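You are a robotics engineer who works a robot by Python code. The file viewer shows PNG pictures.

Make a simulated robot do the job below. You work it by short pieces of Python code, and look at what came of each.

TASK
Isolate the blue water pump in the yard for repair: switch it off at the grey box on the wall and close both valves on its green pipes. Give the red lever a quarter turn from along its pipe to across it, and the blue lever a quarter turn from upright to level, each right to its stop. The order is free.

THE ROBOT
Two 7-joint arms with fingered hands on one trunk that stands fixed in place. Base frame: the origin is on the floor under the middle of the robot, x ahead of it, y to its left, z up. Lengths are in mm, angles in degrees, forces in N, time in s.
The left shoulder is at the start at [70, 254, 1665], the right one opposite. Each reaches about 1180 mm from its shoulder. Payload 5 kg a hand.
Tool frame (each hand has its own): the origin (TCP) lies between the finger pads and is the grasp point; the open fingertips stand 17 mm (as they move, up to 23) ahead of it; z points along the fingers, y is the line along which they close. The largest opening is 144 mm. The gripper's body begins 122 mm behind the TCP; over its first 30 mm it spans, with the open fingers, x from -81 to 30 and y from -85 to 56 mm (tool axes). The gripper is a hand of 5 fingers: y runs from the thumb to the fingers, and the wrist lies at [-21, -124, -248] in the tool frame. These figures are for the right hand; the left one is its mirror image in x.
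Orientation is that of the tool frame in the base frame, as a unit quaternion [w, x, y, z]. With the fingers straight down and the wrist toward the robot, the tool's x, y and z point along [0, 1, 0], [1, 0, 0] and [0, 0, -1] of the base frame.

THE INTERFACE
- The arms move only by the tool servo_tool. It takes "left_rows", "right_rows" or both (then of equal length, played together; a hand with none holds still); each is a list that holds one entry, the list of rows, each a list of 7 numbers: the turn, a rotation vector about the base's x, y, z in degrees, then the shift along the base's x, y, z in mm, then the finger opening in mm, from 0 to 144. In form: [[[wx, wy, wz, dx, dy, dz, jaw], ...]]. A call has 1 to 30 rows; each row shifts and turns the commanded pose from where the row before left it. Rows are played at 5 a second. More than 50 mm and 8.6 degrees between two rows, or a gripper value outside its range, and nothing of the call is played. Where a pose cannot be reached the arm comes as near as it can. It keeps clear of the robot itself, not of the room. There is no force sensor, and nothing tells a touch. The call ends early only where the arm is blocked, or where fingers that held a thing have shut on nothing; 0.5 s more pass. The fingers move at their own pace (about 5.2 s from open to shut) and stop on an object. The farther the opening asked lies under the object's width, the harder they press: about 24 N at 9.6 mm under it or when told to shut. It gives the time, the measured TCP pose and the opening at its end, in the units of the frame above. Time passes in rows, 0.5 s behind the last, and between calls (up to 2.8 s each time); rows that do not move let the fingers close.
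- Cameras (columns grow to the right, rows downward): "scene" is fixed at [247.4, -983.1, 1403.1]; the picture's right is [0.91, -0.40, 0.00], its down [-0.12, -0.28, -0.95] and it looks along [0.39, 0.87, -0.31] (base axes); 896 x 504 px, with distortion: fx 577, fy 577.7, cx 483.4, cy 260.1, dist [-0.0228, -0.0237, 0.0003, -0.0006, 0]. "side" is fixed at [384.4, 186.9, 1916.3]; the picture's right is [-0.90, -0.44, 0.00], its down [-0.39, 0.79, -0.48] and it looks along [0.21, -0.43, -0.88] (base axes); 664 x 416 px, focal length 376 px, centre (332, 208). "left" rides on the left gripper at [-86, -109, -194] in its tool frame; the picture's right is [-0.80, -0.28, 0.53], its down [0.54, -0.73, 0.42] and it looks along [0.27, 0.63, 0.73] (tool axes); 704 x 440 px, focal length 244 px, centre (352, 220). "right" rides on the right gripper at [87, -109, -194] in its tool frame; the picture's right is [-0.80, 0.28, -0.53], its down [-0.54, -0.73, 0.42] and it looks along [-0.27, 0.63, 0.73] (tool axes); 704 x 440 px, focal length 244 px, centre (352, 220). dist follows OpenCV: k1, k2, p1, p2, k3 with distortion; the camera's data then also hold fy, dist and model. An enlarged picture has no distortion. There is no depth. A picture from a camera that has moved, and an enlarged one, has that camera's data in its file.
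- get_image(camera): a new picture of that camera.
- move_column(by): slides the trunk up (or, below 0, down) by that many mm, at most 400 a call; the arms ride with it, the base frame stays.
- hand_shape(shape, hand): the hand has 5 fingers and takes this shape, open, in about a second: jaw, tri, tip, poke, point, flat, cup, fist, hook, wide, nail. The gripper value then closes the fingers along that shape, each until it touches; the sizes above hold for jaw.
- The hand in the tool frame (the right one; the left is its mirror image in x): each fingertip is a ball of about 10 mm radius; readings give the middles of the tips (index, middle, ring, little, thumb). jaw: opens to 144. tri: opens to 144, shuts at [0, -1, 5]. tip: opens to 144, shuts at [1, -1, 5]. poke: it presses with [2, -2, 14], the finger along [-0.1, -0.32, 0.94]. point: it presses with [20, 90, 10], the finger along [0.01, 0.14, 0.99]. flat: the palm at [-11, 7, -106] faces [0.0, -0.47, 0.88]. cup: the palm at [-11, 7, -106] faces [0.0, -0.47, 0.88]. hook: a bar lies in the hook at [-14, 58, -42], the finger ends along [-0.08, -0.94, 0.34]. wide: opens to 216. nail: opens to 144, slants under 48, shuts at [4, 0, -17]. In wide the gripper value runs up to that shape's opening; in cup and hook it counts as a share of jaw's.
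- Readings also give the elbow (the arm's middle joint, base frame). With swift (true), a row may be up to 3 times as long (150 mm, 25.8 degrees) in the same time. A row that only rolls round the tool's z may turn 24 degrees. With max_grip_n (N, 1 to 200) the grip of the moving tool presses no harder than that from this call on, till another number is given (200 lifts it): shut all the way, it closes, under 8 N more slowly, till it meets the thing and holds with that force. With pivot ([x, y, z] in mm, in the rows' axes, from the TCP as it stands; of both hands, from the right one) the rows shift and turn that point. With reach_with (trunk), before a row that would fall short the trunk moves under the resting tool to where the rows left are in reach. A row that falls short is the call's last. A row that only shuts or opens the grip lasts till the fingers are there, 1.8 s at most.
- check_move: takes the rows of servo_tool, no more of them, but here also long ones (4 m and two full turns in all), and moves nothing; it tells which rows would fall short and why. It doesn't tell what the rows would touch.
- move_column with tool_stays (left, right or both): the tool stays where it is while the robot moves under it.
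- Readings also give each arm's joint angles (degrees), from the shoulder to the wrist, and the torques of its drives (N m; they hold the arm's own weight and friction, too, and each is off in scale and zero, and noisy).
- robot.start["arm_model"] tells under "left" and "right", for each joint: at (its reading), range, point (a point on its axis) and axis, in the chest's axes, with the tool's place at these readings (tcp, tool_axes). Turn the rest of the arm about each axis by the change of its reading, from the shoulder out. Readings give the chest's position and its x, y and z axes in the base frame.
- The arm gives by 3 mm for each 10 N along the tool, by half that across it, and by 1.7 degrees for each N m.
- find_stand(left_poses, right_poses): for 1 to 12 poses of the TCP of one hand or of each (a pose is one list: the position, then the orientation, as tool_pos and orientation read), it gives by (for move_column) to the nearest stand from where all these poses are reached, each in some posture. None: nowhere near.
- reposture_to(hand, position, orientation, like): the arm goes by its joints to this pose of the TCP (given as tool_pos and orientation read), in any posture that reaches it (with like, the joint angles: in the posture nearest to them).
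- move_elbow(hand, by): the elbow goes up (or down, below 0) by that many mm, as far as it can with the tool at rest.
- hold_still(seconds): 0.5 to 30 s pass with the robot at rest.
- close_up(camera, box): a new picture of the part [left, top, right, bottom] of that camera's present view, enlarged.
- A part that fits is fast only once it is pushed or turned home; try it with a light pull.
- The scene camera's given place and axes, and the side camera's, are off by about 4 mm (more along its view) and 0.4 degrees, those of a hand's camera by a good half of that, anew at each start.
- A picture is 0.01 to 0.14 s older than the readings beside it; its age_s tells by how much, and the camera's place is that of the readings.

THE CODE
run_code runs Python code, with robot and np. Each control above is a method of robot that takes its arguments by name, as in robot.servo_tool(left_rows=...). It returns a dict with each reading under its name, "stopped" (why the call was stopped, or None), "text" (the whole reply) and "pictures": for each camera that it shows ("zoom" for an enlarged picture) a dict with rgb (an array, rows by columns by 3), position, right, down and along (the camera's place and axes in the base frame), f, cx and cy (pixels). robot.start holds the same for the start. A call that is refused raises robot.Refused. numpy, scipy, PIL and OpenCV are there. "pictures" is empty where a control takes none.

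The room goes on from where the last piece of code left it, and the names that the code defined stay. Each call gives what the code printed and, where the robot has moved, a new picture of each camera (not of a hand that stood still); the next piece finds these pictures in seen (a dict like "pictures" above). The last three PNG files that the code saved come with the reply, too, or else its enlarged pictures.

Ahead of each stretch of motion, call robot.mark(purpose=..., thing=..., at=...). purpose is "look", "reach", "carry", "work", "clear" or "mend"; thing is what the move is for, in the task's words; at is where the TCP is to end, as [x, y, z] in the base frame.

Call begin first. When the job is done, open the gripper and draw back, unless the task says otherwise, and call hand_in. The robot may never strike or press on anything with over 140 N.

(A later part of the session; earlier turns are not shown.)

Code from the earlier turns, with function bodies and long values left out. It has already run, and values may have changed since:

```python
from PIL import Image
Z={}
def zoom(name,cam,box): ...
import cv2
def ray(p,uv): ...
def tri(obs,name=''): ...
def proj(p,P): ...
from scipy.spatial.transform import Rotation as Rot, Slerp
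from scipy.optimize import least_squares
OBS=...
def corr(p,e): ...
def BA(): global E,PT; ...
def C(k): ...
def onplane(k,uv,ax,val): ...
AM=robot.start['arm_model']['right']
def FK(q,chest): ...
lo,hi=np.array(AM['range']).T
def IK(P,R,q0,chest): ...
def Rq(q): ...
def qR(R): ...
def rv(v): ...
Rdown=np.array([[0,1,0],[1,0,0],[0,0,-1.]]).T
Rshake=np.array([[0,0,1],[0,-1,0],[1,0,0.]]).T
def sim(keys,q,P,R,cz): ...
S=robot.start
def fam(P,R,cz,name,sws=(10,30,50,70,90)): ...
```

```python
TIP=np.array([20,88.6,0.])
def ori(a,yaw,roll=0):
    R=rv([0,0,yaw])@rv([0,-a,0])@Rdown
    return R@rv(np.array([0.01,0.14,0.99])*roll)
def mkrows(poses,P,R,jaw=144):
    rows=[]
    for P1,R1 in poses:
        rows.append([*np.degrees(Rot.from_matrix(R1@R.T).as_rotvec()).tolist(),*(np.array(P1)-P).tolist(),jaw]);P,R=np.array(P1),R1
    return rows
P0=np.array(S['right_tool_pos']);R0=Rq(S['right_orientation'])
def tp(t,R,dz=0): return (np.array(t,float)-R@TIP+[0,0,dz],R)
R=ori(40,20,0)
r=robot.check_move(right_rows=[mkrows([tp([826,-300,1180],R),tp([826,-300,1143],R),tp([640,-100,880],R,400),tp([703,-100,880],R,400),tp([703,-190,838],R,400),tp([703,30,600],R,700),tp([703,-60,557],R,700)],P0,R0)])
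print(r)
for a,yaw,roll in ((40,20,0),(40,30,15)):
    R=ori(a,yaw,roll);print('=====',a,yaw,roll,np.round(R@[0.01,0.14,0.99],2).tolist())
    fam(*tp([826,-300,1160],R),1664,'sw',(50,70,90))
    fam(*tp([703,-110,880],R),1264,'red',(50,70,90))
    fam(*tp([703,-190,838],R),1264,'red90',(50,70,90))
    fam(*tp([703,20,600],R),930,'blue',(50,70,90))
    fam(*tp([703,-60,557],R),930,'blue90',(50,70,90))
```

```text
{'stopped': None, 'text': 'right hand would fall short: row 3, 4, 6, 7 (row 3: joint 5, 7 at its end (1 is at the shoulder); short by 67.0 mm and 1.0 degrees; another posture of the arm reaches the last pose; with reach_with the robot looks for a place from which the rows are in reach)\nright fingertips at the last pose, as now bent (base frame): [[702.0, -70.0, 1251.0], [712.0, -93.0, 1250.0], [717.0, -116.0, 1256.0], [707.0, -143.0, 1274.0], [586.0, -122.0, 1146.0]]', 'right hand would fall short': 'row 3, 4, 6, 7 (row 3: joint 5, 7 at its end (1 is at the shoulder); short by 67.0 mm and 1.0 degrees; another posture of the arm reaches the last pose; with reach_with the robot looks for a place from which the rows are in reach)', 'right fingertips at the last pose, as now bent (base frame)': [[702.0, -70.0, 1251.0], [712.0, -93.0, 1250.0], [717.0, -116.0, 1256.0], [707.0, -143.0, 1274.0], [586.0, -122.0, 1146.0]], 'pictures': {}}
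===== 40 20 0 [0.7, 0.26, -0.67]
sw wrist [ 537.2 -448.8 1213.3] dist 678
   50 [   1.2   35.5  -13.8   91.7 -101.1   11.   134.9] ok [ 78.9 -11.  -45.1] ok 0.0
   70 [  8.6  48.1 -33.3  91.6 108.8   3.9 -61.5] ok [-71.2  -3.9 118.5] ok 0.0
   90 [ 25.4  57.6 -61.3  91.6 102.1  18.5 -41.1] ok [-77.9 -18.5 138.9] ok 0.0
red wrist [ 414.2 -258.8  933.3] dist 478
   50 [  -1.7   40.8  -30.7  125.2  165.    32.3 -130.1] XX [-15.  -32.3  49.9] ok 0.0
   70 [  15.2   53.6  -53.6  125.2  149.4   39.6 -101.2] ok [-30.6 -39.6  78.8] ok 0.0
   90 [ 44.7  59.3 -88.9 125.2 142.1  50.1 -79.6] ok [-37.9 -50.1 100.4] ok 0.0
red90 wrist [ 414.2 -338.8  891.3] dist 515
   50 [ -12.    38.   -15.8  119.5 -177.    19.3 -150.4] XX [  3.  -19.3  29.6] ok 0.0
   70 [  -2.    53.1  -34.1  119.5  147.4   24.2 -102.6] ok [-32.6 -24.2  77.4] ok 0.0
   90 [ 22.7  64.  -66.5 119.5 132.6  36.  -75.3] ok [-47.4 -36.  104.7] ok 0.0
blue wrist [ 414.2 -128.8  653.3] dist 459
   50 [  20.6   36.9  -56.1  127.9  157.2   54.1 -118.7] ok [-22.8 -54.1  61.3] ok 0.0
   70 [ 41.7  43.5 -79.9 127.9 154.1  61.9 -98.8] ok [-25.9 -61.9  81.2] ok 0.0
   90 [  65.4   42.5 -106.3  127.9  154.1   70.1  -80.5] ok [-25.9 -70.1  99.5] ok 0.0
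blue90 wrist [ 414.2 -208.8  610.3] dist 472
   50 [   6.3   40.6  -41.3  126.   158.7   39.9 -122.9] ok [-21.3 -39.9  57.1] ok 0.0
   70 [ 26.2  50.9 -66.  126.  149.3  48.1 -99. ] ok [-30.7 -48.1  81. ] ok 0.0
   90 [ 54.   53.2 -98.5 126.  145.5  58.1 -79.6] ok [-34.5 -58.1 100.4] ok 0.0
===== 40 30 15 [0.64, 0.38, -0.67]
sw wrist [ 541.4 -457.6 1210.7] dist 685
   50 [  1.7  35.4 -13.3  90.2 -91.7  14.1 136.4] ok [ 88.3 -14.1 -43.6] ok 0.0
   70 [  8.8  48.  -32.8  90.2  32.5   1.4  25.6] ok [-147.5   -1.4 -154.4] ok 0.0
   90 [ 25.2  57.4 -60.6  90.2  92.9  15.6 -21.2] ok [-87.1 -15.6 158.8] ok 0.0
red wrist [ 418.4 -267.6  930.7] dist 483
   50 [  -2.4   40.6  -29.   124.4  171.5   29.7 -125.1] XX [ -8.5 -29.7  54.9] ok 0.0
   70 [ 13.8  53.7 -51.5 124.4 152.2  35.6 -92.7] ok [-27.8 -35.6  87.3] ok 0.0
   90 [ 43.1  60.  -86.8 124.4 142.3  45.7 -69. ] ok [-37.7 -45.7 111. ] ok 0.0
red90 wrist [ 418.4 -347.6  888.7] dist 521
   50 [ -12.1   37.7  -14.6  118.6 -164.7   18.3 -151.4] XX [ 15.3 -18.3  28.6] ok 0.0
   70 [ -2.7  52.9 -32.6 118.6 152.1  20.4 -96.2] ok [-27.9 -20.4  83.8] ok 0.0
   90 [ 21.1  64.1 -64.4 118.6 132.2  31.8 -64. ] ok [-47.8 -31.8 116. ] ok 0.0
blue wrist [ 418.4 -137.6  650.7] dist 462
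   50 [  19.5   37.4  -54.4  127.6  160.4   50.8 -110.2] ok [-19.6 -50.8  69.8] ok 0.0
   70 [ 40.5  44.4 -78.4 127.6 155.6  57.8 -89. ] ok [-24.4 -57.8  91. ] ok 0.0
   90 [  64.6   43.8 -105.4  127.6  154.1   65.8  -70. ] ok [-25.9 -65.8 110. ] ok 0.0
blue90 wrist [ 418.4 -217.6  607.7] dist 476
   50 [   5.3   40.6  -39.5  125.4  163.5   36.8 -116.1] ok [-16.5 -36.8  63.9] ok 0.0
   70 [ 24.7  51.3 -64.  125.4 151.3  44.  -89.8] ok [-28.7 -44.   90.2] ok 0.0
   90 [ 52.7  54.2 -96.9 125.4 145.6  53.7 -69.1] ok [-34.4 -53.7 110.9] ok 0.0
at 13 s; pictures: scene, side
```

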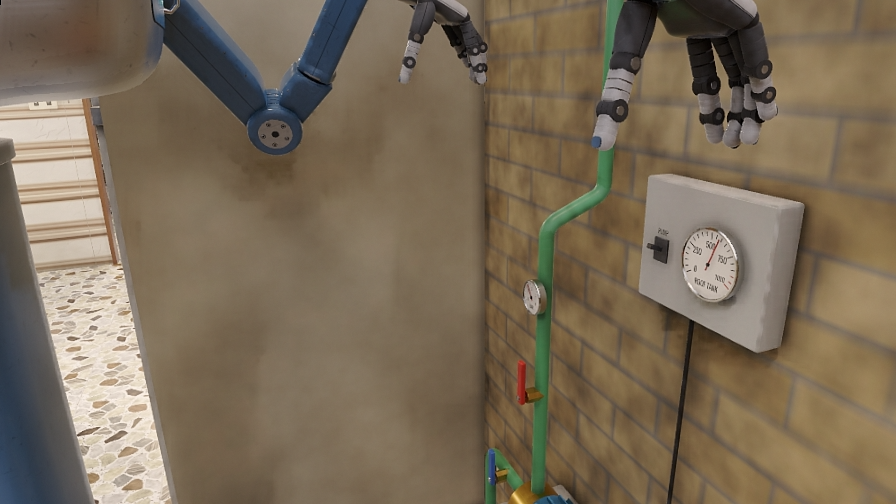

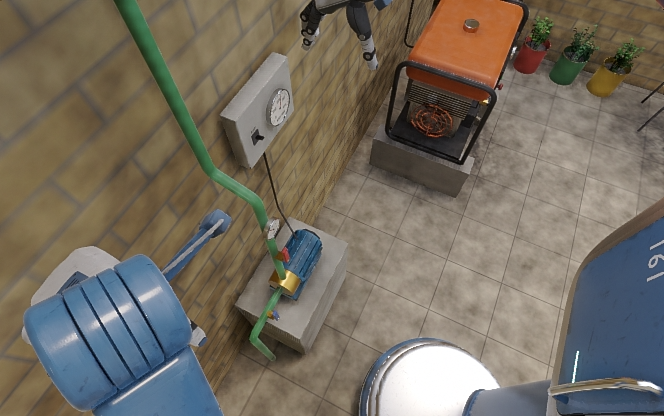

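```python
for a,yaw,roll in ((25,20,10),(30,20,10),(30,30,20)):
    R=ori(a,yaw,roll);print('=====',a,yaw,roll,np.round(R@[0.01,0.14,0.99],2).tolist())
    fam(*tp([826,-300,1178],R),1664,'sw',(60,70,80,90))
    fam(*tp([826,-300,1143],R),1664,'sw',(60,70,80,90))
fam(P0,R0,1664,'start',(70,80,90))
```

```text
===== 25 20 10 [0.51, 0.2, -0.84]
sw wrist [ 546.5 -412.2 1311. ] dist 614
   60 [   7.6   46.   -24.2  103.3 -155.8   30.3 -150. ] ok [ 24.2 -30.3  30. ] ok 0.0
   70 [  13.3   52.6  -35.1  103.3 -163.9   27.4 -134.1] ok [ 16.1 -27.4  45.9] ok 0.0
   80 [  22.2   58.2  -49.   103.3 -174.    25.9 -116.3] XX [  6.  -25.9  63.7] ok 0.0
   90 [ 35.1  62.3 -66.8 103.3 175.   25.8 -97.5] XX [ -5.  -25.8  82.5] ok 0.0
sw wrist [ 546.5 -412.2 1276. ] dist 635
   60 [   7.2   44.5  -25.6   99.7 -157.5   26.7 -150.1] ok [ 22.5 -26.7  29.9] ok 0.0
   70 [  12.8   50.8  -36.5   99.7 -167.3   24.3 -132.5] XX [ 12.7 -24.3  47.5] ok 0.0
   80 [  21.3   56.2  -50.2   99.7 -179.    23.3 -113. ] XX [  1.  -23.3  67. ] ok 0.0
   90 [ 33.2  60.  -67.1  99.7 169.   24.  -93.3] XX [-11.  -24.   86.7] ok 0.0
===== 30 20 10 [0.58, 0.22, -0.79]
sw wrist [ 536.7 -415.8 1284.3] dist 623
   60 [   5.4   45.   -23.7  101.7 -161.3   23.  -146.3] ok [ 18.7 -23.   33.7] ok 0.0
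   70 [  10.8   51.6  -34.4  101.7 -174.8   21.3 -125.3] XX [  5.2 -21.3  54.7] ok 0.0
   80 [  19.3   57.2  -48.   101.7  170.6   21.6 -103.2] XX [ -9.4 -21.6  76.8] ok 0.0
   90 [ 31.5  61.3 -65.2 101.7 157.9  23.8 -83.1] ok [-22.1 -23.8  96.9] ok 0.0
sw wrist [ 536.7 -415.8 1249.3] dist 645
   60 [   5.3   43.5  -25.2   97.8 -163.6   19.4 -145.7] ok [ 16.4 -19.4  34.3] ok 0.0
   70 [  10.7   49.7  -36.    97.8  179.8   18.2 -121.5] XX [ -0.2 -18.2  58.5] ok 0.0
   80 [ 18.7  55.1 -49.3  97.8 163.2  19.4 -97.4] ok [-16.8 -19.4  82.6] ok 0.0
   90 [ 30.   59.  -65.7  97.8 150.6  22.5 -77.3] ok [-29.4 -22.5 102.7] ok 0.0
===== 30 30 20 [0.53, 0.32, -0.79]
sw wrist [ 546.4 -436.7 1285.4] dist 636
   60 [   5.8   45.2  -22.    99.5 -142.6   21.7 -159.3] ok [ 37.4 -21.7  20.7] ok 0.0
   70 [  10.9   51.7  -32.7   99.5 -155.6   17.5 -139. ] ok [ 24.4 -17.5  41. ] ok 0.0
   80 [  18.9   57.4  -46.    99.5 -175.6   15.5 -111.9] XX [  4.4 -15.5  68.1] ok 0.0
   90 [ 30.7  61.7 -63.   99.5 162.8  16.4 -83.1] ok [-17.2 -16.4  96.9] ok 0.0
sw wrist [ 546.4 -436.7 1250.4] dist 657
   60 [   5.7   43.6  -23.6   95.6 -141.5   18.2 -162.3] ok [ 38.5 -18.2  17.7] ok 0.0
   70 [  10.8   49.8  -34.2   95.6 -158.    14.3 -138.4] ok [ 22.  -14.3  41.6] ok 0.0
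   80 [  18.4   55.3  -47.4   95.6  176.7   13.  -105.9] XX [ -3.3 -13.   74.1] ok 0.0
   90 [ 29.3  59.3 -63.6  95.6 153.1  15.1 -74.9] ok [-26.9 -15.1 105.1] ok 0.0
start wrist [ 565.7 -490.9 1586.4] dist 555
   70 [  25.    66.6  -21.8  113.3 -126.4   71.  -148.2] ok [ 53.6 -71.   31.8] ok 0.0
   80 [  37.    73.6  -39.1  113.3 -123.4   63.9 -142.9] ok [ 56.6 -63.9  37.1] ok 0.0
   90 [  64.6   78.3  -71.9  113.3 -121.    56.6 -137.6] ok [ 59.  -56.6  42.4] ok 0.0
at 13 s; pictures: none, as the robot has not moved
```

```python
for a,yaw,roll in ((28,40,35),(28,45,45),(30,40,45)):
    R=ori(a,yaw,roll);print('=====',a,yaw,roll,np.round(R@[0.01,0.14,0.99],2).tolist(),'knuckle',R@(np.array([-82,58,-90])-TIP),'rot',np.degrees(Rot.from_matrix(R@R0.T).as_rotvec()))
    fam(*tp([826,-300,1178],R),1664,'sw',(60,70,80))
    fam(*tp([826,-300,1143],R),1664,'sw',(60,70,80))
```

```text
===== 28 40 35 [0.44, 0.39, -0.81] knuckle [ -39.8 -129.5   33.1] rot [ 21.4 -20.5   6.3]
sw wrist [ 555.7 -439.7 1303.8] dist 633
   60 [   7.4   45.9  -22.   100.  -136.2   27.4 -155.7] ok [ 43.8 -27.4  24.3] ok 0.0
   70 [  12.5   52.5  -32.7  100.  -143.2   22.2 -141.3] ok [ 36.8 -22.2  38.7] ok 0.0
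   80 [  20.8   58.2  -46.3  100.  -155.9   18.1 -121.4] ok [ 24.1 -18.1  58.6] ok 0.0
sw wrist [ 555.7 -439.7 1268.8] dist 653
   60 [   7.1   44.4  -23.5   96.3 -135.2   24.1 -158.8] ok [ 44.8 -24.1  21.2] ok 0.0
   70 [  12.3   50.6  -34.2   96.3 -143.7   19.  -142.8] ok [ 36.3 -19.   37.2] ok 0.0
   80 [  20.1   56.1  -47.5   96.3 -159.5   15.3 -119.6] ok [ 20.5 -15.3  60.4] ok 0.0
===== 28 45 45 [0.41, 0.42, -0.81] knuckle [ -44.7 -129.4   26.4] rot [ 25.2 -17.3   1.7]
sw wrist [ 557.5 -434.9 1312.6] dist 628
   60 [   8.    46.2  -22.5  100.9 -137.1   30.4 -147.9] ok [ 42.9 -30.4  32.1] ok 0.0
   70 [  13.4   52.8  -33.3  100.9 -142.6   25.2 -134.8] ok [ 37.4 -25.2  45.2] ok 0.0
   80 [-158.1  121.5  133.   101.  -152.5   20.9 -117.5] XX [ 27.5 -20.9  62.5] XX 0.0
sw wrist [ 557.5 -434.9 1277.6] dist 648
   60 [   7.7   44.7  -23.9   97.3 -136.6   27.1 -150.4] ok [ 43.4 -27.1  29.6] ok 0.0
   70 [  13.    51.   -34.7   97.3 -143.3   22.1 -136.1] ok [ 36.7 -22.1  43.9] ok 0.0
   80 [-158.9  123.6  131.9   97.3 -155.4   18.1 -116.5] XX [ 24.6 -18.1  63.5] XX 0.0
===== 30 40 45 [0.47, 0.4, -0.79] knuckle [ -56.5 -125.6   22.1] rot [ 25.7 -19.9  -3.1]
sw wrist [ 543.3 -413.8 1302.6] dist 617
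   60 [   6.8   45.7  -24.   102.9 -151.2   29.2 -132.2] ok [ 28.8 -29.2  47.8] ok 0.0
   70 [  12.4   52.3  -34.8  102.9 -159.6   25.8 -116.3] ok [ 20.4 -25.8  63.7] ok 0.0
   80 [  21.2   57.9  -48.6  102.9 -170.8   23.7  -97.5] XX [  9.2 -23.7  82.5] ok 0.0
sw wrist [ 543.3 -413.8 1267.6] dist 638
   60 [   6.5   44.2  -25.4   99.1 -152.2   25.6 -133.1] ok [ 27.8 -25.6  46.9] ok 0.0
   70 [  12.    50.5  -36.3   99.1 -162.4   22.5 -115.2] ok [ 17.6 -22.5  64.8] ok 0.0
   80 [-159.6  124.1  130.2   99.1 -175.7   21.   -94.3] XX [  4.3 -21.   85.7] XX 0.0
at 13 s; pictures: none, as the robot has not moved
```

```python
from scipy.interpolate import CubicSpline
ST=dict(S)
def upd(r,hand='right'):
    ST.update({k:v for k,v in r.items() if k!='pictures'})
    P=np.array(ST[hand+'_tool_pos']);R=Rq(ST[hand+'_orientation'])
    print('t',ST['t'],'stopped',r['stopped'],'tcp',P,'w',ST[hand+'_width'],'q',ST[hand+'_joint angles'],'elbow',ST[hand+'_elbow'],'\n tau',ST[hand+'_joint torques'],'\n index',P+R@np.array(ST[hand+'_fingertips'][0]),'thumb',P+R@np.array(ST[hand+'_fingertips'][4]),'chest',ST['chest position'])
    for k in r:
        if k not in S: print('  ',k,r[k])
def pose(hand): return np.array(ST[hand+'_tool_pos']),Rq(ST[hand+'_orientation'])
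def bez(pts,s):
    pts=[np.array(p,float) for p in pts]
    while len(pts)>1: pts=[a+(b-a)*s for a,b in zip(pts,pts[1:])]
    return pts[0]
def ease(n): u=np.linspace(0,1,n+1)[1:];return (1-np.cos(np.pi*u))/2
Rs=ori(28,45,45)
robot.mark(purpose='reach',thing='pump switch on the grey box',at=tp([825,-300,1180],Rs)[0].tolist())
r=robot.hand_shape(shape='point',hand='right');upd(r);print(r['right_fingertips'])
TIP=np.array(r['right_fingertips'][0])
assert np.linalg.norm(TIP-[20,88.6,0])<8
P,R=pose('right');sl=Slerp([0,1],Rot.from_matrix([R,Rs]))
ctrl=[P+R@TIP,[800,-330,1240],[825,-300,1180]]
poses=[tp(bez(ctrl,s),sl(s).as_matrix()) for s in ease(11)]
rows=mkrows(poses,P,R,144)
r=robot.servo_tool(right_rows=[rows]);upd(r);CMD={'right':poses[-1]};print(poses[-1][0],r['right_fingertips'],r['pictures'].keys())
zoom('s_sw2','scene',[620,205,710,285])
zoom('l_sw2','left',[595,35,695,105])
```

```text
t 15.5 stopped None tcp [ 688.6 -469.8 1338.5] w 0.0 q [41.7, 76.1, -44.6, 114.6, -122.7, 62.2, -140.8] elbow [179.3, -700.8, 1578.5] 
 tau [26.13, 22.63, 20.87, 3.13, -1.24, -1.55, 0.09] 
 index [ 778.1 -450.5 1338.2] thumb [ 743.6 -420.3 1378.8] chest [8.3, -3.3, 1664.0]
[[19.3, 89.5, 0.0], [-13.3, -10.3, -78.4], [-34.3, -13.9, -85.0], [-53.6, -14.6, -89.2], [49.5, 54.9, -40.5]]
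t 19.1 stopped None tcp [ 740.1 -313.2 1147. ] w 136.4 q [18.9, 58.3, -42.8, 103.0, -151.6, 22.5, -120.2] elbow [178.9, -637.5, 1418.6] 
 tau [26.43, 22.41, 18.7, 10.73, -0.55, -2.37, 0.03] 
 index [ 822.3 -298.9 1181. ] thumb [ 769.3 -309.1 1202.3] chest [8.4, -2.1, 1665.1]
   right joints allow a turn about the tool's z of [360.0, -20.0]
[ 741.3 -314.5 1145.8] [[19.0, 88.1, -0.5], [-13.4, -10.3, -81.5], [-34.9, -13.6, -88.4], [-50.9, -13.7, -94.8], [23.7, 44.0, -37.9]] dict_keys([])
s_sw2 (506, 896, 3) {'position': array([ 247.4, -983.1, 1403.1]), 'right': array([ 0.9, -0.4,  0. ]), 'down': array([-0.1, -0.3, -1. ]), 'along': array([ 0.4,  0.9, -0.3]), 'f': 3634.6, 'cx': -700.7, 'cy': 348.5, 'age_s': 0.076}
l_sw2 (440, 704, 3) {'position': array([ 560.8,   99.8, 1592.6]), 'right': array([-0.3, -0.8, -0.5]), 'down': array([-0.7,  0.5, -0.4]), 'along': array([ 0.6,  0.3, -0.7]), 'f': 1530.4, 'cx': -1489.7, 'cy': 1162.9, 'age_s': 0.038}
at 21 s; pictures: scene, right, side, s_sw2.png, l_sw2.png
```

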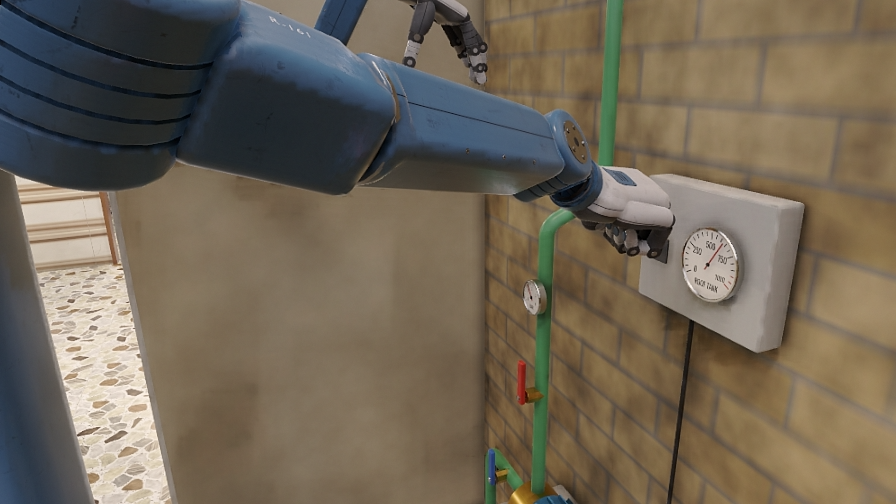

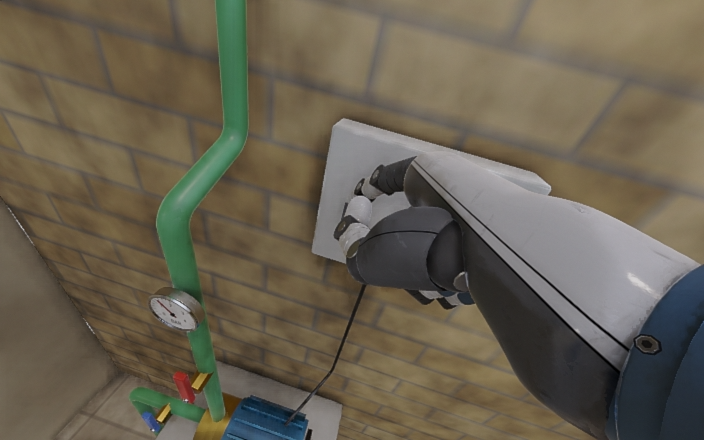

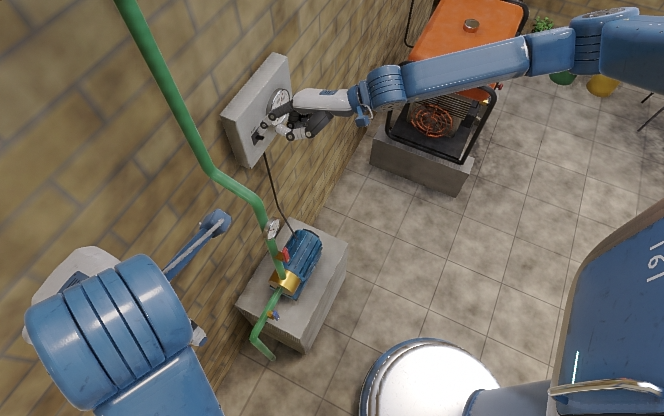

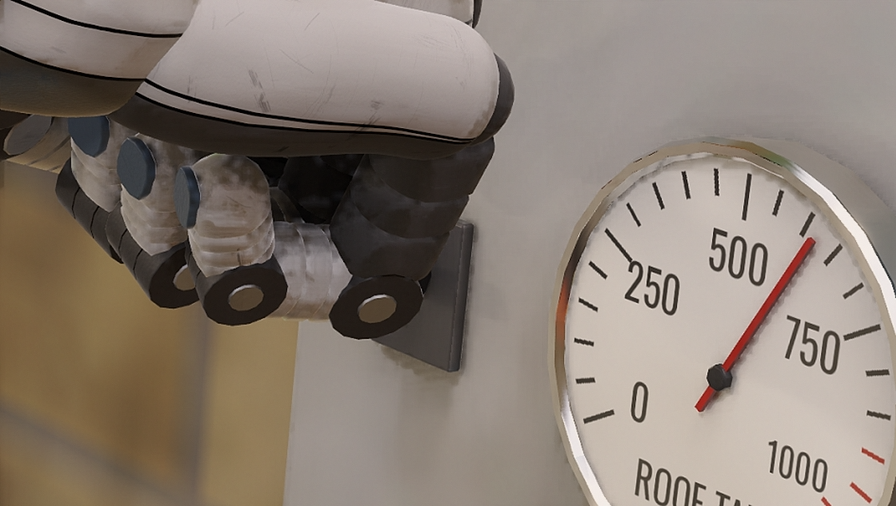

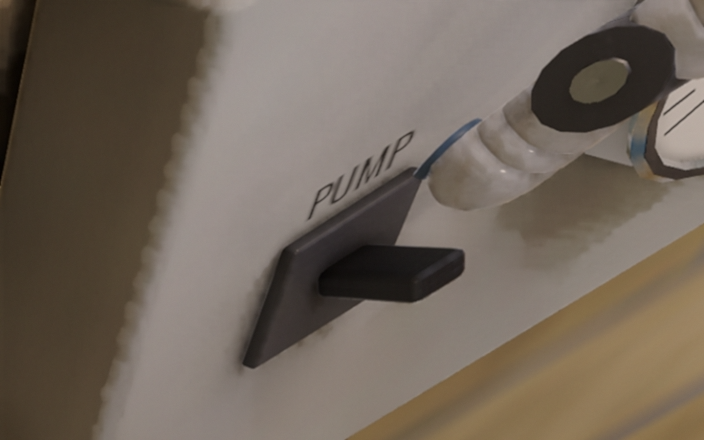

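```python
I=np.array([822.3,-298.9,1181.])
print(proj(C('l_sw2'),I),proj(C('l_sw2'),PT['swtip']),proj(C('l_sw2'),[826,-300,1160]))
Z['d_a']=seen['side'];Z['r_a']=seen['right']
print(proj(C('d_a'),I),proj(C('r_a'),I),proj(C('r_a'),PT['swtip']))
im=Image.fromarray(seen['side']['rgb'][100:160,235:315]).resize((800,600),Image.BICUBIC)
from PIL import ImageDraw
d=ImageDraw.Draw(im)
for X in (I,PT['swtip']):
    u,v=(proj(C('d_a'),X)-[235,100])*10;d.ellipse([u-3,v-3,u+3,v+3],fill='red')
im.save('a.png')
```

```text
[493.3 161.2] [441.4 277.2] [446.5 230.6]
[260.9 130.2] [356.6 199.5] [351.4 222. ]
at 21 s; pictures: a.png
```

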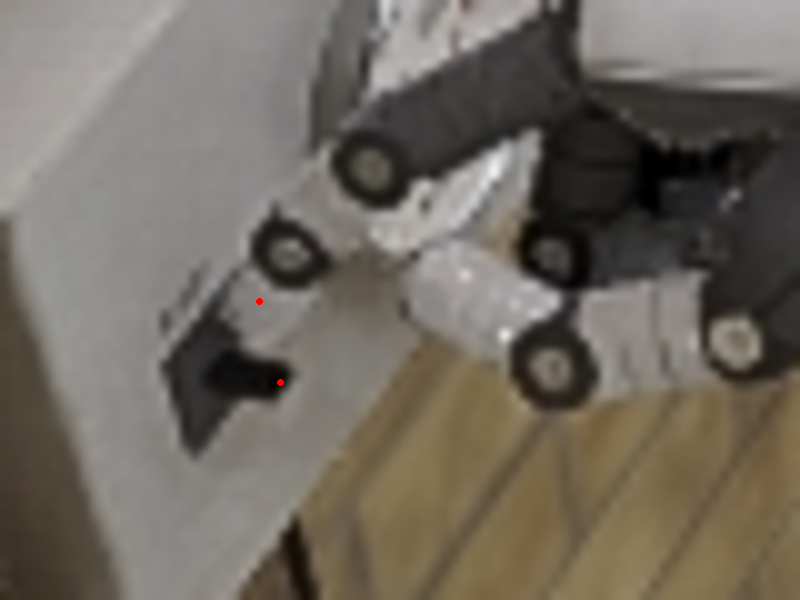

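```python
P,R=CMD['right'];dlt=np.array([825,-301.5,1147])-I
robot.mark(purpose='work',thing='pump switch on the grey box',at=(P+dlt).tolist())
poses=[(P+bez([[0,0,0],[dlt[0],dlt[1],-8],[dlt[0],dlt[1],-22],dlt],s),R) for s in np.linspace(0,1,7)[1:]]
r=robot.servo_tool(right_rows=[mkrows(poses,P,R,144)]);upd(r);CMD['right']=poses[-1];print(poses[-1][0],r['right_fingertips'])
zoom('l_sw3','left',[595,35,695,105])
```

```text
t 23.0 stopped None tcp [ 742.9 -317.  1114.1] w 136.4 q [16.5, 55.1, -40.8, 99.0, -149.8, 20.2, -125.4] elbow [176.3, -624.1, 1398.4] 
 tau [25.66, 22.35, 18.09, 11.67, -0.47, -2.52, 0.07] 
 index [ 826.4 -301.3 1147.9] thumb [ 772.  -312.9 1169.5] chest [8.8, -2.2, 1665.5]
   right joints allow a turn about the tool's z of [360.0, -110.0]
[ 744.  -317.1 1111.8] [[20.1, 89.2, 0.8], [-13.4, -10.3, -81.5], [-34.9, -13.6, -88.4], [-50.9, -13.7, -94.8], [23.7, 44.0, -37.9]]
l_sw3 (440, 704, 3) {'position': array([ 560.6,   99.9, 1592.7]), 'right': array([-0.3, -0.8, -0.5]), 'down': array([-0.7,  0.5, -0.4]), 'along': array([ 0.6,  0.3, -0.7]), 'f': 1530.4, 'cx': -1489.7, 'cy': 1162.9, 'age_s': 0.036}
at 24 s; pictures: scene, right, side, l_sw3.png
```

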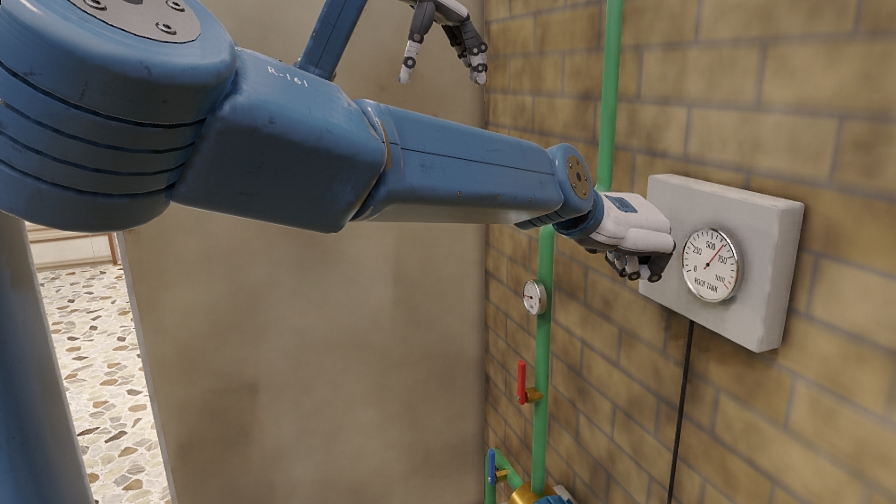

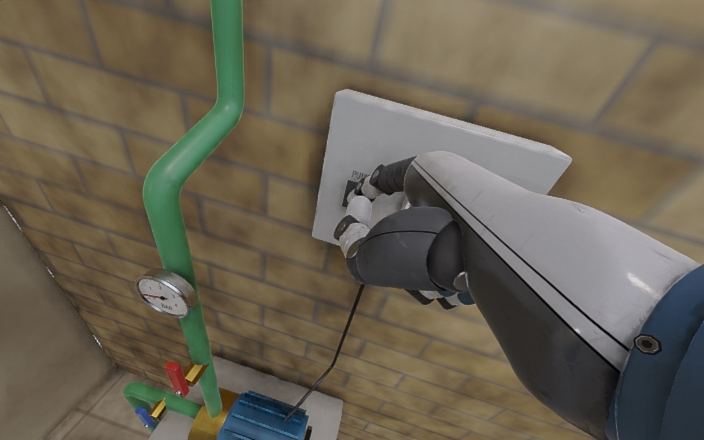

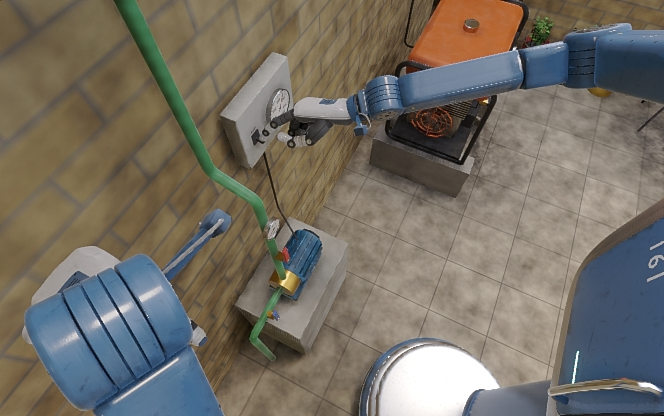

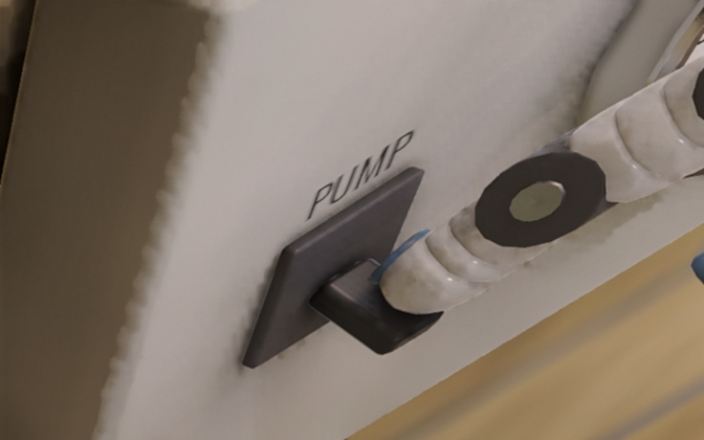

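```python
AM=robot.start['arm_model']['left']
def famL(P,R,cz,name,sws=(0,15,30,45,60)):
    ch=np.array([8.5,-3.3,cz]);P=np.array(P,float)
    sh=np.array(AM['point'][1])+ch
    W=P+R@np.array([21,-124,-248.])
    u=(W-sh)/np.linalg.norm(W-sh);dn=np.array([0,0,-1.]);dn-=u*(dn@u);dn/=np.linalg.norm(dn);out=-np.cross(dn,u)
    print(name,'wrist',W,'dist',round(np.linalg.norm(W-sh)))
    for sw in sws:
        e=dn*np.cos(np.radians(sw))+out*np.sin(np.radians(sw))
        def f(q):
            p,r,pts=FK(q,ch);v=pts[3]-sh;v-=u*(v@u);v/=np.linalg.norm(v)
            return np.r_[p-P,5*np.degrees(Rot.from_matrix(r@R.T).as_rotvec()),200*(v-e)]
        s=least_squares(f,np.array([20,sw*.7,-40,100,0,-50,-50.]))
        q=(s.x+180)%360-180
        q2=q.copy();q2[4]+=180;q2[5]*=-1;q2[6]+=180;q2=(q2+180)%360-180
        if q[5]>0:q,q2=q2,q
        ok=lambda q:'ok' if np.all((q>lo)&(q<hi)) else 'XX'
        print('  ',sw,q,ok(q),q2[4:],ok(q2),round(s.cost,1),'elbow',FK(q,ch)[2][3])
famL(*pose('left'),1664,'start',(15,30))
for t,cz,piv,nm in ((0,1264,[692,-130,818.6],'red'),(10,1264,[692,-130,818.6],'red'),(10,1264,[692,0,538],'blue'),(10,1044,[692,0,538],'blue')):
    Rg=rv([0,t,0])@Rshake
    for th in (-90,0,45,90):
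        famL(np.array(piv)+rv([th,0,0])@[0,0,50],rv([th,0,0])@Rg,cz,f'{nm} t{t} cz{cz} th{th}',(15,30,45))
print('housing face', onplane('l_blue',(630,186),2,538),onplane('l_blue',(540,82),2,538),onplane('d_blue',(500,30),2,538))
print('base plate',tri([(C('l_blue'),(630,226)),(C('d_blue'),(526,76))]))
print('side wall',onplane('left0',(470,415),2,0),onplane('left0',(430,322),2,0))
```

```text
start wrist [ 544.6  206.  1647.5] dist 477
   15 [  30.7   10.   -12.9  125.4    9.3 -117.2   18.1] XX [-170.7  117.2 -161.9] XX 0.0 elbow [ 338.1  326.  1285.7]
   30 [  34.7   22.2  -21.8  125.4   21.6 -113.5   32.8] ok [-158.4  113.5 -147.2] ok 0.0 elbow [ 348.5  417.6 1323.9]
red t0 cz1264 th-90 wrist [444.  -59.  694.6] dist 749
   15 [   9.1    3.9  -52.    76.8 -128.5  -66.3  125. ] ok [ 51.5  66.3 -55. ] ok 0.0 elbow [167.9 256.6 805.3]
   30 [  16.7    8.6  -64.9   76.8 -115.2  -74.5  119.6] ok [ 64.8  74.5 -60.4] ok 0.0 elbow [221.5 290.9 821.6]
   45 [  25.4   11.4  -78.5   76.8 -103.1  -83.7  116.4] ok [ 76.9  83.7 -63.6] ok 0.0 elbow [278.3 311.4 847.6]
red t0 cz1264 th0 wrist [444.   -6.  889.6] dist 589
   15 [  6.8   9.3 -44.9 107.7 -22.8 -19.  -56.7] ok [157.2  19.  123.3] ok 0.0 elbow [152.5 303.9 805. ]
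   30 [ 16.   16.7 -56.4 107.7 -40.6 -25.8 -28.6] ok [139.4  25.8 151.4] ok 0.0 elbow [217.3 359.2 831.4]
   45 [ 27.   22.1 -69.6 107.7 -47.8 -34.7 -10.8] ok [132.2  34.7 169.2] ok 0.0 elbow [286.  397.6 873.2]
red t0 cz1264 th45 wrist [444.  -92.5 956.5] dist 595
   15 [ 14.3   2.4 -51.8 106.7 -17.3 -55.8 -96.9] ok [162.7  55.8  83.1] ok 0.0 elbow [209.6 244.  816.2]
   30 [ 24.1   8.7 -62.3 106.7 -16.4 -59.5 -82.8] ok [163.6  59.5  97.2] ok 0.0 elbow [278.  292.1 845.2]
   45 [ 35.   13.  -74.  106.7 -14.7 -62.8 -69.1] ok [165.3  62.8 110.9] XX 0.0 elbow [346.1 324.7 891.2]
red t0 cz1264 th90 wrist [ 444.  -201.   942.6] dist 670
   15 [  19.3   -6.8  -58.7   93.2  -31.9  -81.1 -121.8] ok [148.1  81.1  58.2] ok 0.0 elbow [242.2 167.3 836.1]
   30 [  28.7   -2.1  -68.7   93.2  -23.1  -86.3 -111.7] ok [156.9  86.3  68.3] ok 0.0 elbow [307.7 202.3 862.5]
   45 [  38.8    0.8  -79.3   93.2  -13.6  -89.8 -101. ] ok [166.4  89.8  79. ] XX 0.0 elbow [370.5 224.2 904.6]
red t10 cz1264 th-90 wrist [451.4 -16.3 694.6] dist 736
   15 [   6.8    6.3  -47.4   79.7 -137.2  -57.5  137.5] ok [ 42.8  57.5 -42.5] ok 0.0 elbow [152.  278.3 802.8]
   30 [  14.4   11.8  -60.5   79.7 -122.4  -65.1  130.2] ok [ 57.6  65.1 -49.8] ok 0.0 elbow [204.9 318.  819.4]
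   45 [  23.2   15.3  -74.4   79.7 -109.6  -74.1  125.6] ok [ 70.4  74.1 -54.4] ok 0.0 elbow [262.3 343.6 845.6]
red t10 cz1264 th0 wrist [451.4  -6.  932.3] dist 568
   15 [  8.6   8.4 -43.9 111.2  -7.4 -31.1 -64.7] ok [172.6  31.1 115.3] XX 0.0 elbow [167.4 296.9 807.2]
   30 [ 17.8  16.2 -55.  111.2 -19.2 -34.1 -41.5] ok [160.8  34.1 138.5] ok 0.0 elbow [231.8 355.3 835.6]
   45 [ 28.9  21.9 -67.8 111.2 -27.3 -39.2 -21.8] ok [152.7  39.2 158.2] ok 0.0 elbow [299.6 397.  880.8]
red t10 cz1264 th45 wrist [ 451.4 -122.7  986.7] dist 603
   15 [ 17.4  -1.2 -52.9 105.3 -17.8 -67.3 -90.6] ok [162.2  67.3  89.4] ok 0.0 elbow [232.8 215.  825.6]
   30 [ 27.1   5.  -62.9 105.3 -13.9 -70.6 -77.9] ok [166.1  70.6 102.1] XX 0.0 elbow [300.6 261.7 855.4]
   45 [ 37.9   9.2 -73.9 105.3  -9.3 -73.1 -65.2] ok [170.7  73.1 114.8] XX 0.0 elbow [366.8 293.9 902.7]
red t10 cz1264 th90 wrist [ 451.4 -243.7  942.6] dist 704
   15 [  21.6  -11.2  -59.8   86.6  -36.1  -87.6 -113.2] ok [143.9  87.6  66.8] ok 0.0 elbow [255.7 131.6 850.6]
   30 [  30.6   -7.   -69.7   86.6  -25.5  -93.1 -104. ] ok [154.5  93.1  76. ] ok 0.0 elbow [317.5 162.7 875.7]
   45 [ 40.2  -4.4 -80.   86.6 -14.1 -96.7 -94. ] ok [165.9  96.7  86. ] XX 0.0 elbow [376.3 182.  915.5]
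blue t10 cz1264 th-90 wrist [451.4 113.7 414. ] dist 942
   15 [  20.3   -5.9  -35.8    8.9 -154.9  -93.7  173.3] XX [25.1 93.7 -6.7] ok 402.0 elbow [260.2 183.7 840.7]
   30 [  21.    -5.2  -49.4    9.  -141.4  -94.3  172.4] XX [38.6 94.3 -7.6] ok 402.0 elbow [260.2 183.8 840.7]
   45 [  21.4   -4.9  -55.6    9.  -135.1  -94.6  172. ] XX [44.9 94.6 -8. ] ok 402.0 elbow [260.2 183.8 840.7]
blue t10 cz1264 th0 wrist [451.4 124.  651.7] dist 733
   15 [ -1.3  10.2 -30.8  80.6 139.7 -11.  143.2] ok [-40.3  11.  -36.8] ok 0.0 elbow [ 92.7 317.7 800. ]
   30 [   4.6   17.6  -44.    80.6 -152.3   -9.8   85.5] ok [ 27.7   9.8 -94.5] ok 0.0 elbow [133.9 370.9 814.5]
   45 [  12.3   23.5  -58.5   80.6 -112.6  -17.4   56.3] ok [  67.4   17.4 -123.7] ok 0.0 elbow [184.6 411.3 837.5]
blue t10 cz1264 th45 wrist [451.4   7.3 706.1] dist 719
   15 [  5.1   8.  -44.9  83.5 -27.  -30.3 -81.4] ok [153.   30.3  98.6] ok 0.0 elbow [139.3 292.8 801.8]
   30 [ 12.8  14.  -57.9  83.5 -30.3 -35.3 -64.7] ok [149.7  35.3 115.3] ok 0.0 elbow [192.8 336.5 819. ]
   45 [ 21.8  18.1 -71.9  83.5 -30.8 -40.6 -50.2] ok [149.2  40.6 129.8] ok 0.0 elbow [251.7 365.7 846.3]
blue t10 cz1264 th90 wrist [ 451.4 -113.7  662. ] dist 802
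   15 [ 13.3  -2.4 -55.9  63.8 -45.9 -58.5 -93. ] ok [134.1  58.5  87. ] ok 0.0 elbow [199.4 203.6 815.8]
   30 [ 20.1   1.1 -68.8  63.8 -36.7 -63.9 -86. ] ok [143.3  63.9  94. ] ok 0.0 elbow [245.3 228.8 829.5]
   45 [ 27.4   3.  -82.   63.8 -27.2 -68.3 -78.4] ok [152.8  68.3 101.6] ok 0.0 elbow [292.9 242.5 851.2]
blue t10 cz1044 th-90 wrist [451.4 113.7 414. ] dist 750
   15 [   0.     9.5  -32.5   76.7 -152.6  -58.1  157.3] ok [ 27.4  58.1 -22.7] ok 0.0 elbow [102.5 310.8 579.7]
   30 [   5.8   16.4  -45.9   76.7 -136.7  -63.7  148.3] ok [ 43.3  63.7 -31.7] ok 0.0 elbow [143.2 360.5 593.3]
   45 [  13.4   21.8  -60.4   76.7 -122.6  -71.2  141.6] ok [ 57.4  71.2 -38.4] ok 0.0 elbow [192.6 397.8 614.9]
blue t10 cz1044 th0 wrist [451.4 124.  651.7] dist 562
   15 [ -2.4  13.4 -28.3 112.1  25.6 -22.2 -98.2] ok [-154.4   22.2   81.8] ok 0.0 elbow [ 84.3 344.9 584.3]
   30 [  4.6  23.4 -39.6 112.1  -0.5 -19.3 -62.3] ok [179.5  19.3 117.7] XX 0.0 elbow [134.9 417.6 609.5]
   45 [ 14.4  31.7 -53.2 112.1 -26.2 -22.4 -26.6] ok [153.8  22.4 153.4] ok 0.0 elbow [195.4 474.2 649.6]
blue t10 cz1044 th45 wrist [451.4   7.3 706.1] dist 566
   15 [  7.5   9.2 -42.6 111.5 -11.5 -57.  -98.3] ok [168.5  57.   81.7] XX 0.0 elbow [159.2 304.1 586.3]
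   30 [ 16.6  17.2 -53.8 111.5 -11.5 -59.6 -83.5] ok [168.5  59.6  96.5] XX 0.0 elbow [222.7 363.9 614.4]
   45 [ 27.6  23.2 -66.7 111.5 -10.7 -62.1 -69.1] ok [169.3  62.1 110.9] XX 0.0 elbow [290.2 406.9 659.1]
blue t10 cz1044 th90 wrist [ 451.4 -113.7  662. ] dist 653
   15 [  13.8    1.5  -53.9   96.5  -35.3  -79.8 -115.6] ok [144.7  79.8  64.4] ok 0.0 elbow [204.5 235.9 594.9]
   30 [  23.1    6.9  -65.    96.5  -27.   -85.8 -105.7] ok [153.   85.8  74.3] ok 0.0 elbow [269.8 277.3 620.1]
   45 [ 33.4  10.4 -77.   96.5 -17.8 -90.2 -95. ] ok [162.2  90.2  85. ] ok 0.0 elbow [335.4 303.6 660.2]
housing face [685.5 -98.8 538. ] [ 737.2 -100.   538. ] [683.3 -96.6 538. ]
 [ 682.  -103.6  442.8] res [1.2 1.2]
base plate [ 682.  -103.6  442.8]
side wall [454.2 481.8   0. ] [905.9 455.8   0. ]
at 24 s; pictures: none, as the robot has not moved
```

```python
def diffik(q,poses,ch,w=np.ones(7),sub=3):
    q=np.array(q,float);out=[]
    for P1,R1 in poses:
        for it in range(sub+2):
            p,r,pts=FK(q,ch);J=np.zeros((6,7))
            for i in range(7):
                q2=q.copy();q2[i]+=.01;p2,r2,_=FK(q2,ch)
                J[:,i]=np.r_[p2-p,5*np.degrees(Rot.from_matrix(r2@r.T).as_rotvec())]/.01
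            e=np.r_[P1-p,5*np.degrees(Rot.from_matrix(R1@r.T).as_rotvec())]/max(1,sub-it)
            Jw=J/w;q=q+Jw.T@np.linalg.solve(Jw@Jw.T+1e-3*np.eye(6),e)/w
        out.append((q.copy(),FK(q,ch)[2][3]))
    return out
AM=robot.start['arm_model']['right']
sl=Slerp([0,1],Rot.from_matrix([R0,Rs]))
pp=[tp(bez(ctrl,s),sl(s).as_matrix()) for s in ease(11)]+[CMD['right']]
o=diffik(S['right_joint angles'],pp,np.array([8.5,-3.3,1664]));print(o[-2],o[-1])
AM=robot.start['arm_model']['left']
Rg=rv([0,10,0])@Rshake
PL,RL=pose('left');sl=Slerp([0,1],Rot.from_matrix([RL,Rg]))
pp=[(bez([PL,[660,-40,1370],[620,-130,1283]],s),sl(s).as_matrix()) for s in np.linspace(0,1,11)[1:]]
piv=np.array([692,-130,1218.6])
pp+=[(piv+rv([th,0,0])@[0,0,50],rv([th,0,0])@Rg) for th in (0,30,60,90)]
pp+=[(np.array([610,-195,1218.6]),rv([90,0,0])@Rg),(np.array([610,-100,1230]),rv([45,0,0])@Rg),(np.array([620,0,1230]),Rg)]
piv=np.array([692,0,538+620])
pp+=[(piv+rv([th,0,0])@[0,0,50],rv([th,0,0])@Rg) for th in (0,30,60,90)]
for a in diffik(ST['left_joint angles'],pp,np.array([8.5,-3.3,1664])):print(*a)
```

```text
(array([  19.7,   57.7,  -43.9,  101.4, -150.5,   21.9, -120.9]), array([ 187. , -637.2, 1420.1])) (array([  19.1,   55.6,  -44.8,   97.4, -151.5,   18.9, -121.9]), array([ 188.7, -626.7, 1405.3]))
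[  32.8   17.9  -26.7  127.8   11.8 -110.3   24.4] [ 342.6  381.5 1304.1]
[  33.    18.5  -35.2  129.3    6.2 -105.1   21.3] [ 341.7  381.5 1303.4]
[ 33.4  19.1 -43.5 130.    0.4 -99.6  18. ] [ 341.2  382.6 1303.5]
[ 33.8  19.8 -51.2 129.9  -5.4 -93.7  14.5] [ 340.8  385.1 1304.1]
[ 34.4  20.6 -58.4 129.3 -11.  -87.6  10.9] [ 340.7  389.2 1305.5]
[ 35.1  21.6 -65.  128.1 -16.2 -81.2   7.3] [ 341.1  395.  1308.1]
[ 35.9  22.7 -71.  126.4 -21.1 -74.5   3.8] [ 342.5  402.2 1312.1]
[ 37.1  23.8 -76.5 124.5 -25.7 -67.7   0.3] [ 345.2  410.3 1317.7]
[ 38.5  25.  -81.5 122.3 -29.9 -60.8  -3.1] [ 349.3  418.8 1325.1]
[ 40.2  26.1 -86.1 119.9 -34.  -54.   -6.3] [ 355.   426.8 1333.9]
[ 43.3  25.3 -84.  111.2 -32.1 -46.5  -3.1] [ 375.1  420.7 1349. ]
[ 57.   16.6 -94.3 109.1  -7.7 -66.1 -29.4] [ 454.9  352.6 1414.1]
[  64.     5.  -101.   100.1    8.   -82.8  -48.5] [ 490.5  259.  1454.9]
[  66.5   -6.4 -108.4   86.6   18.1  -95.7  -65.5] [ 490.2  167.7 1472.6]
[  63.8   -9.1 -109.9   92.4   17.1 -104.2  -61.5] [ 476.2  146.  1454.1]
[  60.4   17.3 -105.6  117.9   -5.2  -81.5  -32.8] [ 464.1  359.9 1432. ]
[ 44.6  42.3 -95.9 122.  -47.  -48.3  13.2] [ 329.   541.7 1399.4]
[ 46.9  39.7 -93.7 112.1 -47.6 -41.5  18.6] [ 349.1  524.9 1402. ]
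[  61.2   30.6 -105.9  113.6  -16.1  -58.3  -16.4] [ 434.8  461.9 1454.6]
[  68.2   17.6 -113.   107.8    3.6  -76.1  -38.1] [ 489.4  363.9 1483.9]
[  69.8    5.1 -119.4   96.5   16.6  -90.6  -55.6] [ 505.3  263.7 1487.9]
at 24 s; pictures: none, as the robot has not moved
```

```python
ch=np.array([8.5,-3.3,1664])
def box_ext(P,R):
    c=np.array([[x,y,z] for x in (-34,82) for y in (-94,103) for z in (-184,16)])@R.T+P
    return c.min(0),c.max(0)
Pm=np.array([585,-70,1325.]);slL=Slerp([0,1],Rot.from_matrix([RL,Rg]));Rm=slL(.55).as_matrix()
pp=[(bez([PL,[650,40,1370],Pm],s),slL(.55*s).as_matrix()) for s in np.linspace(0,1,7)[1:]]
o=diffik(ST['left_joint angles'],pp,ch)
for a in o:print(*a)
print(box_ext(Pm,Rm))
famL(Pm,Rm,1664,'mid',(-10,0,10,20,30))
def q_elbow(P,R,q,z):
    def f(q):
        p,r,pts=FK(q,ch);return np.r_[p-P,5*np.degrees(Rot.from_matrix(r@R.T).as_rotvec()),pts[3][2]-z]
    return least_squares(f,q).x
for dz in (-35,-50):
    q=q_elbow(Pm,Rm,o[-1][0],o[-1][1][2]+dz);print('dz',dz,q,FK(q,ch)[2][3])
    pp=[(bez([Pm,[590,-130,1290],[640,-130,1278]],s),slL(.55+.45*s).as_matrix()) for s in (.33,.66,1)]
    piv=np.array([692,-130,1218.6])
    pp+=[(piv+rv([th,0,0])@[0,0,50],rv([th,0,0])@Rg) for th in (0,30,60,90)]
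    pp+=[(np.array([630,-190,1218.6]),rv([90,0,0])@Rg),(np.array([630,-100,1200]),rv([45,0,0])@Rg),(np.array([640,0,1178]),Rg)]
    piv=np.array([692,0,538+580])
    pp+=[(piv+rv([th,0,0])@[0,0,50],rv([th,0,0])@Rg) for th in (0,30,60,90)]
    for a in diffik(q,pp,ch):print(*a)
```

```text
[  32.4   17.5  -26.9  128.2   11.4 -110.9   25.2] [ 340.1  378.3 1301.1]
[  32.2   17.6  -36.   130.1    5.1 -106.6   23.1] [ 337.2  374.3 1297.6]
[  32.3   17.6  -45.1  131.1   -1.6 -102.4   20.8] [ 335.4  370.  1295. ]
[ 32.5  17.4 -54.1 131.3  -8.6 -98.3  18.4] [ 334.4  365.2 1292.8]
[ 32.9  17.  -62.8 130.8 -15.6 -94.3  15.8] [ 334.   359.8 1290.9]
[ 33.4  16.5 -71.  129.6 -22.3 -90.5  13.1] [ 334.   353.7 1289.2]
(array([ 389.8, -220.3, 1264. ]), array([ 693.2,   53.9, 1535.4]))
mid wrist [ 351.2  -38.9 1472.4] dist 448
   -10 [ -3.6  -9.1 -41.8 129.6 -33.  -67.1 -30. ] ok [147.   67.1 150. ] ok 0.0 elbow [  70.4  155.4 1205.3]
   0 [  2.5  -2.8 -46.1 129.6 -32.4 -72.1 -21.7] ok [147.6  72.1 158.3] ok 0.0 elbow [ 117.5  204.3 1200. ]
   10 [  9.    3.  -51.  129.6 -30.9 -77.1 -13.4] ok [149.1  77.1 166.6] ok 0.0 elbow [ 168.2  249.4 1205.3]
   20 [ 16.1   8.1 -56.6 129.6 -28.9 -81.7  -5.2] ok [151.1  81.7 174.8] XX 0.0 elbow [ 220.8  289.6 1221.2]
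   30 [ 23.7  12.5 -62.9 129.6 -26.2 -86.    3.1] ok [ 153.8   86.  -176.9] XX 0.0 elbow [ 273.8  323.5 1247.2]
dz -35 [ 25.5  13.4 -64.3 129.6 -25.5 -86.9   5. ] [ 285.4  330.  1254.2]
[ 28.4  16.9 -72.1 125.6 -29.5 -75.9   1. ] [ 299.4  356.5 1267.8]
[ 32.7  21.  -78.1 121.7 -31.7 -64.1  -3.4] [ 321.2  388.1 1291.2]
[ 38.6  25.7 -82.9 117.5 -33.1 -50.6  -7.9] [ 347.9  424.4 1326.6]
[ 41.   25.  -81.4 111.2 -31.6 -45.4  -5.7] [ 363.8  418.8 1337.5]
[ 55.   16.7 -92.2 109.1  -8.1 -65.8 -31.7] [ 446.2  353.5 1401.6]
[ 62.1   5.3 -99.  100.1   6.6 -83.1 -50.6] [ 483.6  261.6 1441.7]
[  64.8   -5.8 -106.5   86.6   16.   -96.3  -67.4] [ 485.4  171.7 1460.7]
[  62.8   -7.6 -107.8   91.3   15.1 -102.7  -64.4] [ 475.3  157.8 1446.8]
[  57.    18.  -103.8  113.2   -7.6  -76.9  -34.5] [ 449.2  364.8 1410.5]
[ 38.3  40.4 -90.8 113.9 -53.3 -42.3  16.8] [ 306.5  528.9 1366.7]
[ 40.4  38.3 -89.2 107.4 -53.5 -37.8  20.4] [ 324.5  515.4 1369.3]
[  54.8   30.4 -102.5  109.4  -20.2  -55.1  -17.8] [ 411.4  459.7 1416.5]
[  61.8   18.1 -110.1  103.7   -1.1  -73.9  -40.7] [ 467.   366.8 1440.3]
[  63.4    5.9 -116.6   91.9   10.8  -89.1  -58.7] [ 483.5  269.3 1441.9]
dz -50 [ 21.6  11.4 -61.1 129.6 -27.  -84.9   0.9] [ 259.5  314.9 1239.2]
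[ 24.4  15.5 -68.6 125.6 -30.3 -73.7  -3. ] [ 274.1  346.3 1251.8]
[ 28.8  20.1 -74.2 121.7 -31.9 -61.9  -7.3] [ 297.9  381.5 1274.4]
[ 34.8  25.2 -79.  117.5 -32.4 -48.6 -11.9] [ 328.   420.6 1309.4]
[ 37.5  24.4 -77.5 111.2 -30.7 -43.5 -10. ] [ 346.   414.6 1320.4]
[ 51.7  16.7 -88.8 109.1  -8.7 -65.3 -35.3] [ 432.2  353.6 1382.6]
[ 59.1   5.7 -95.9 100.1   4.5 -83.4 -53.9] [ 472.2  264.6 1421.8]
[  62.2   -5.1 -103.6   86.6   12.7  -97.   -70.2] [ 477.1  176.9 1442.7]
[  60.    -6.8 -105.1   91.3   11.6 -103.5  -67.5] [ 466.2  163.9 1428.3]
[  53.6   18.7 -100.3  113.2   -8.8  -76.4  -38. ] [ 433.7  369.8 1391. ]
[ 33.9  40.2 -85.5 113.9 -52.9 -39.4  13.6] [ 286.1  528.2 1351.1]
[ 36.3  38.1 -83.9 107.4 -52.9 -35.   16.9] [ 305.4  514.1 1352.9]
[ 51.8  30.9 -98.9 109.4 -20.1 -54.1 -21.1] [ 397.9  462.9 1401.5]
[  59.    19.  -106.8  103.7   -2.4  -73.8  -43.8] [ 455.2  373.2 1423.7]
[  60.9    7.  -113.5   91.9    8.2  -89.5  -61.5] [ 474.1  277.8 1426.1]
at 24 s; pictures: none, as the robot has not moved
```

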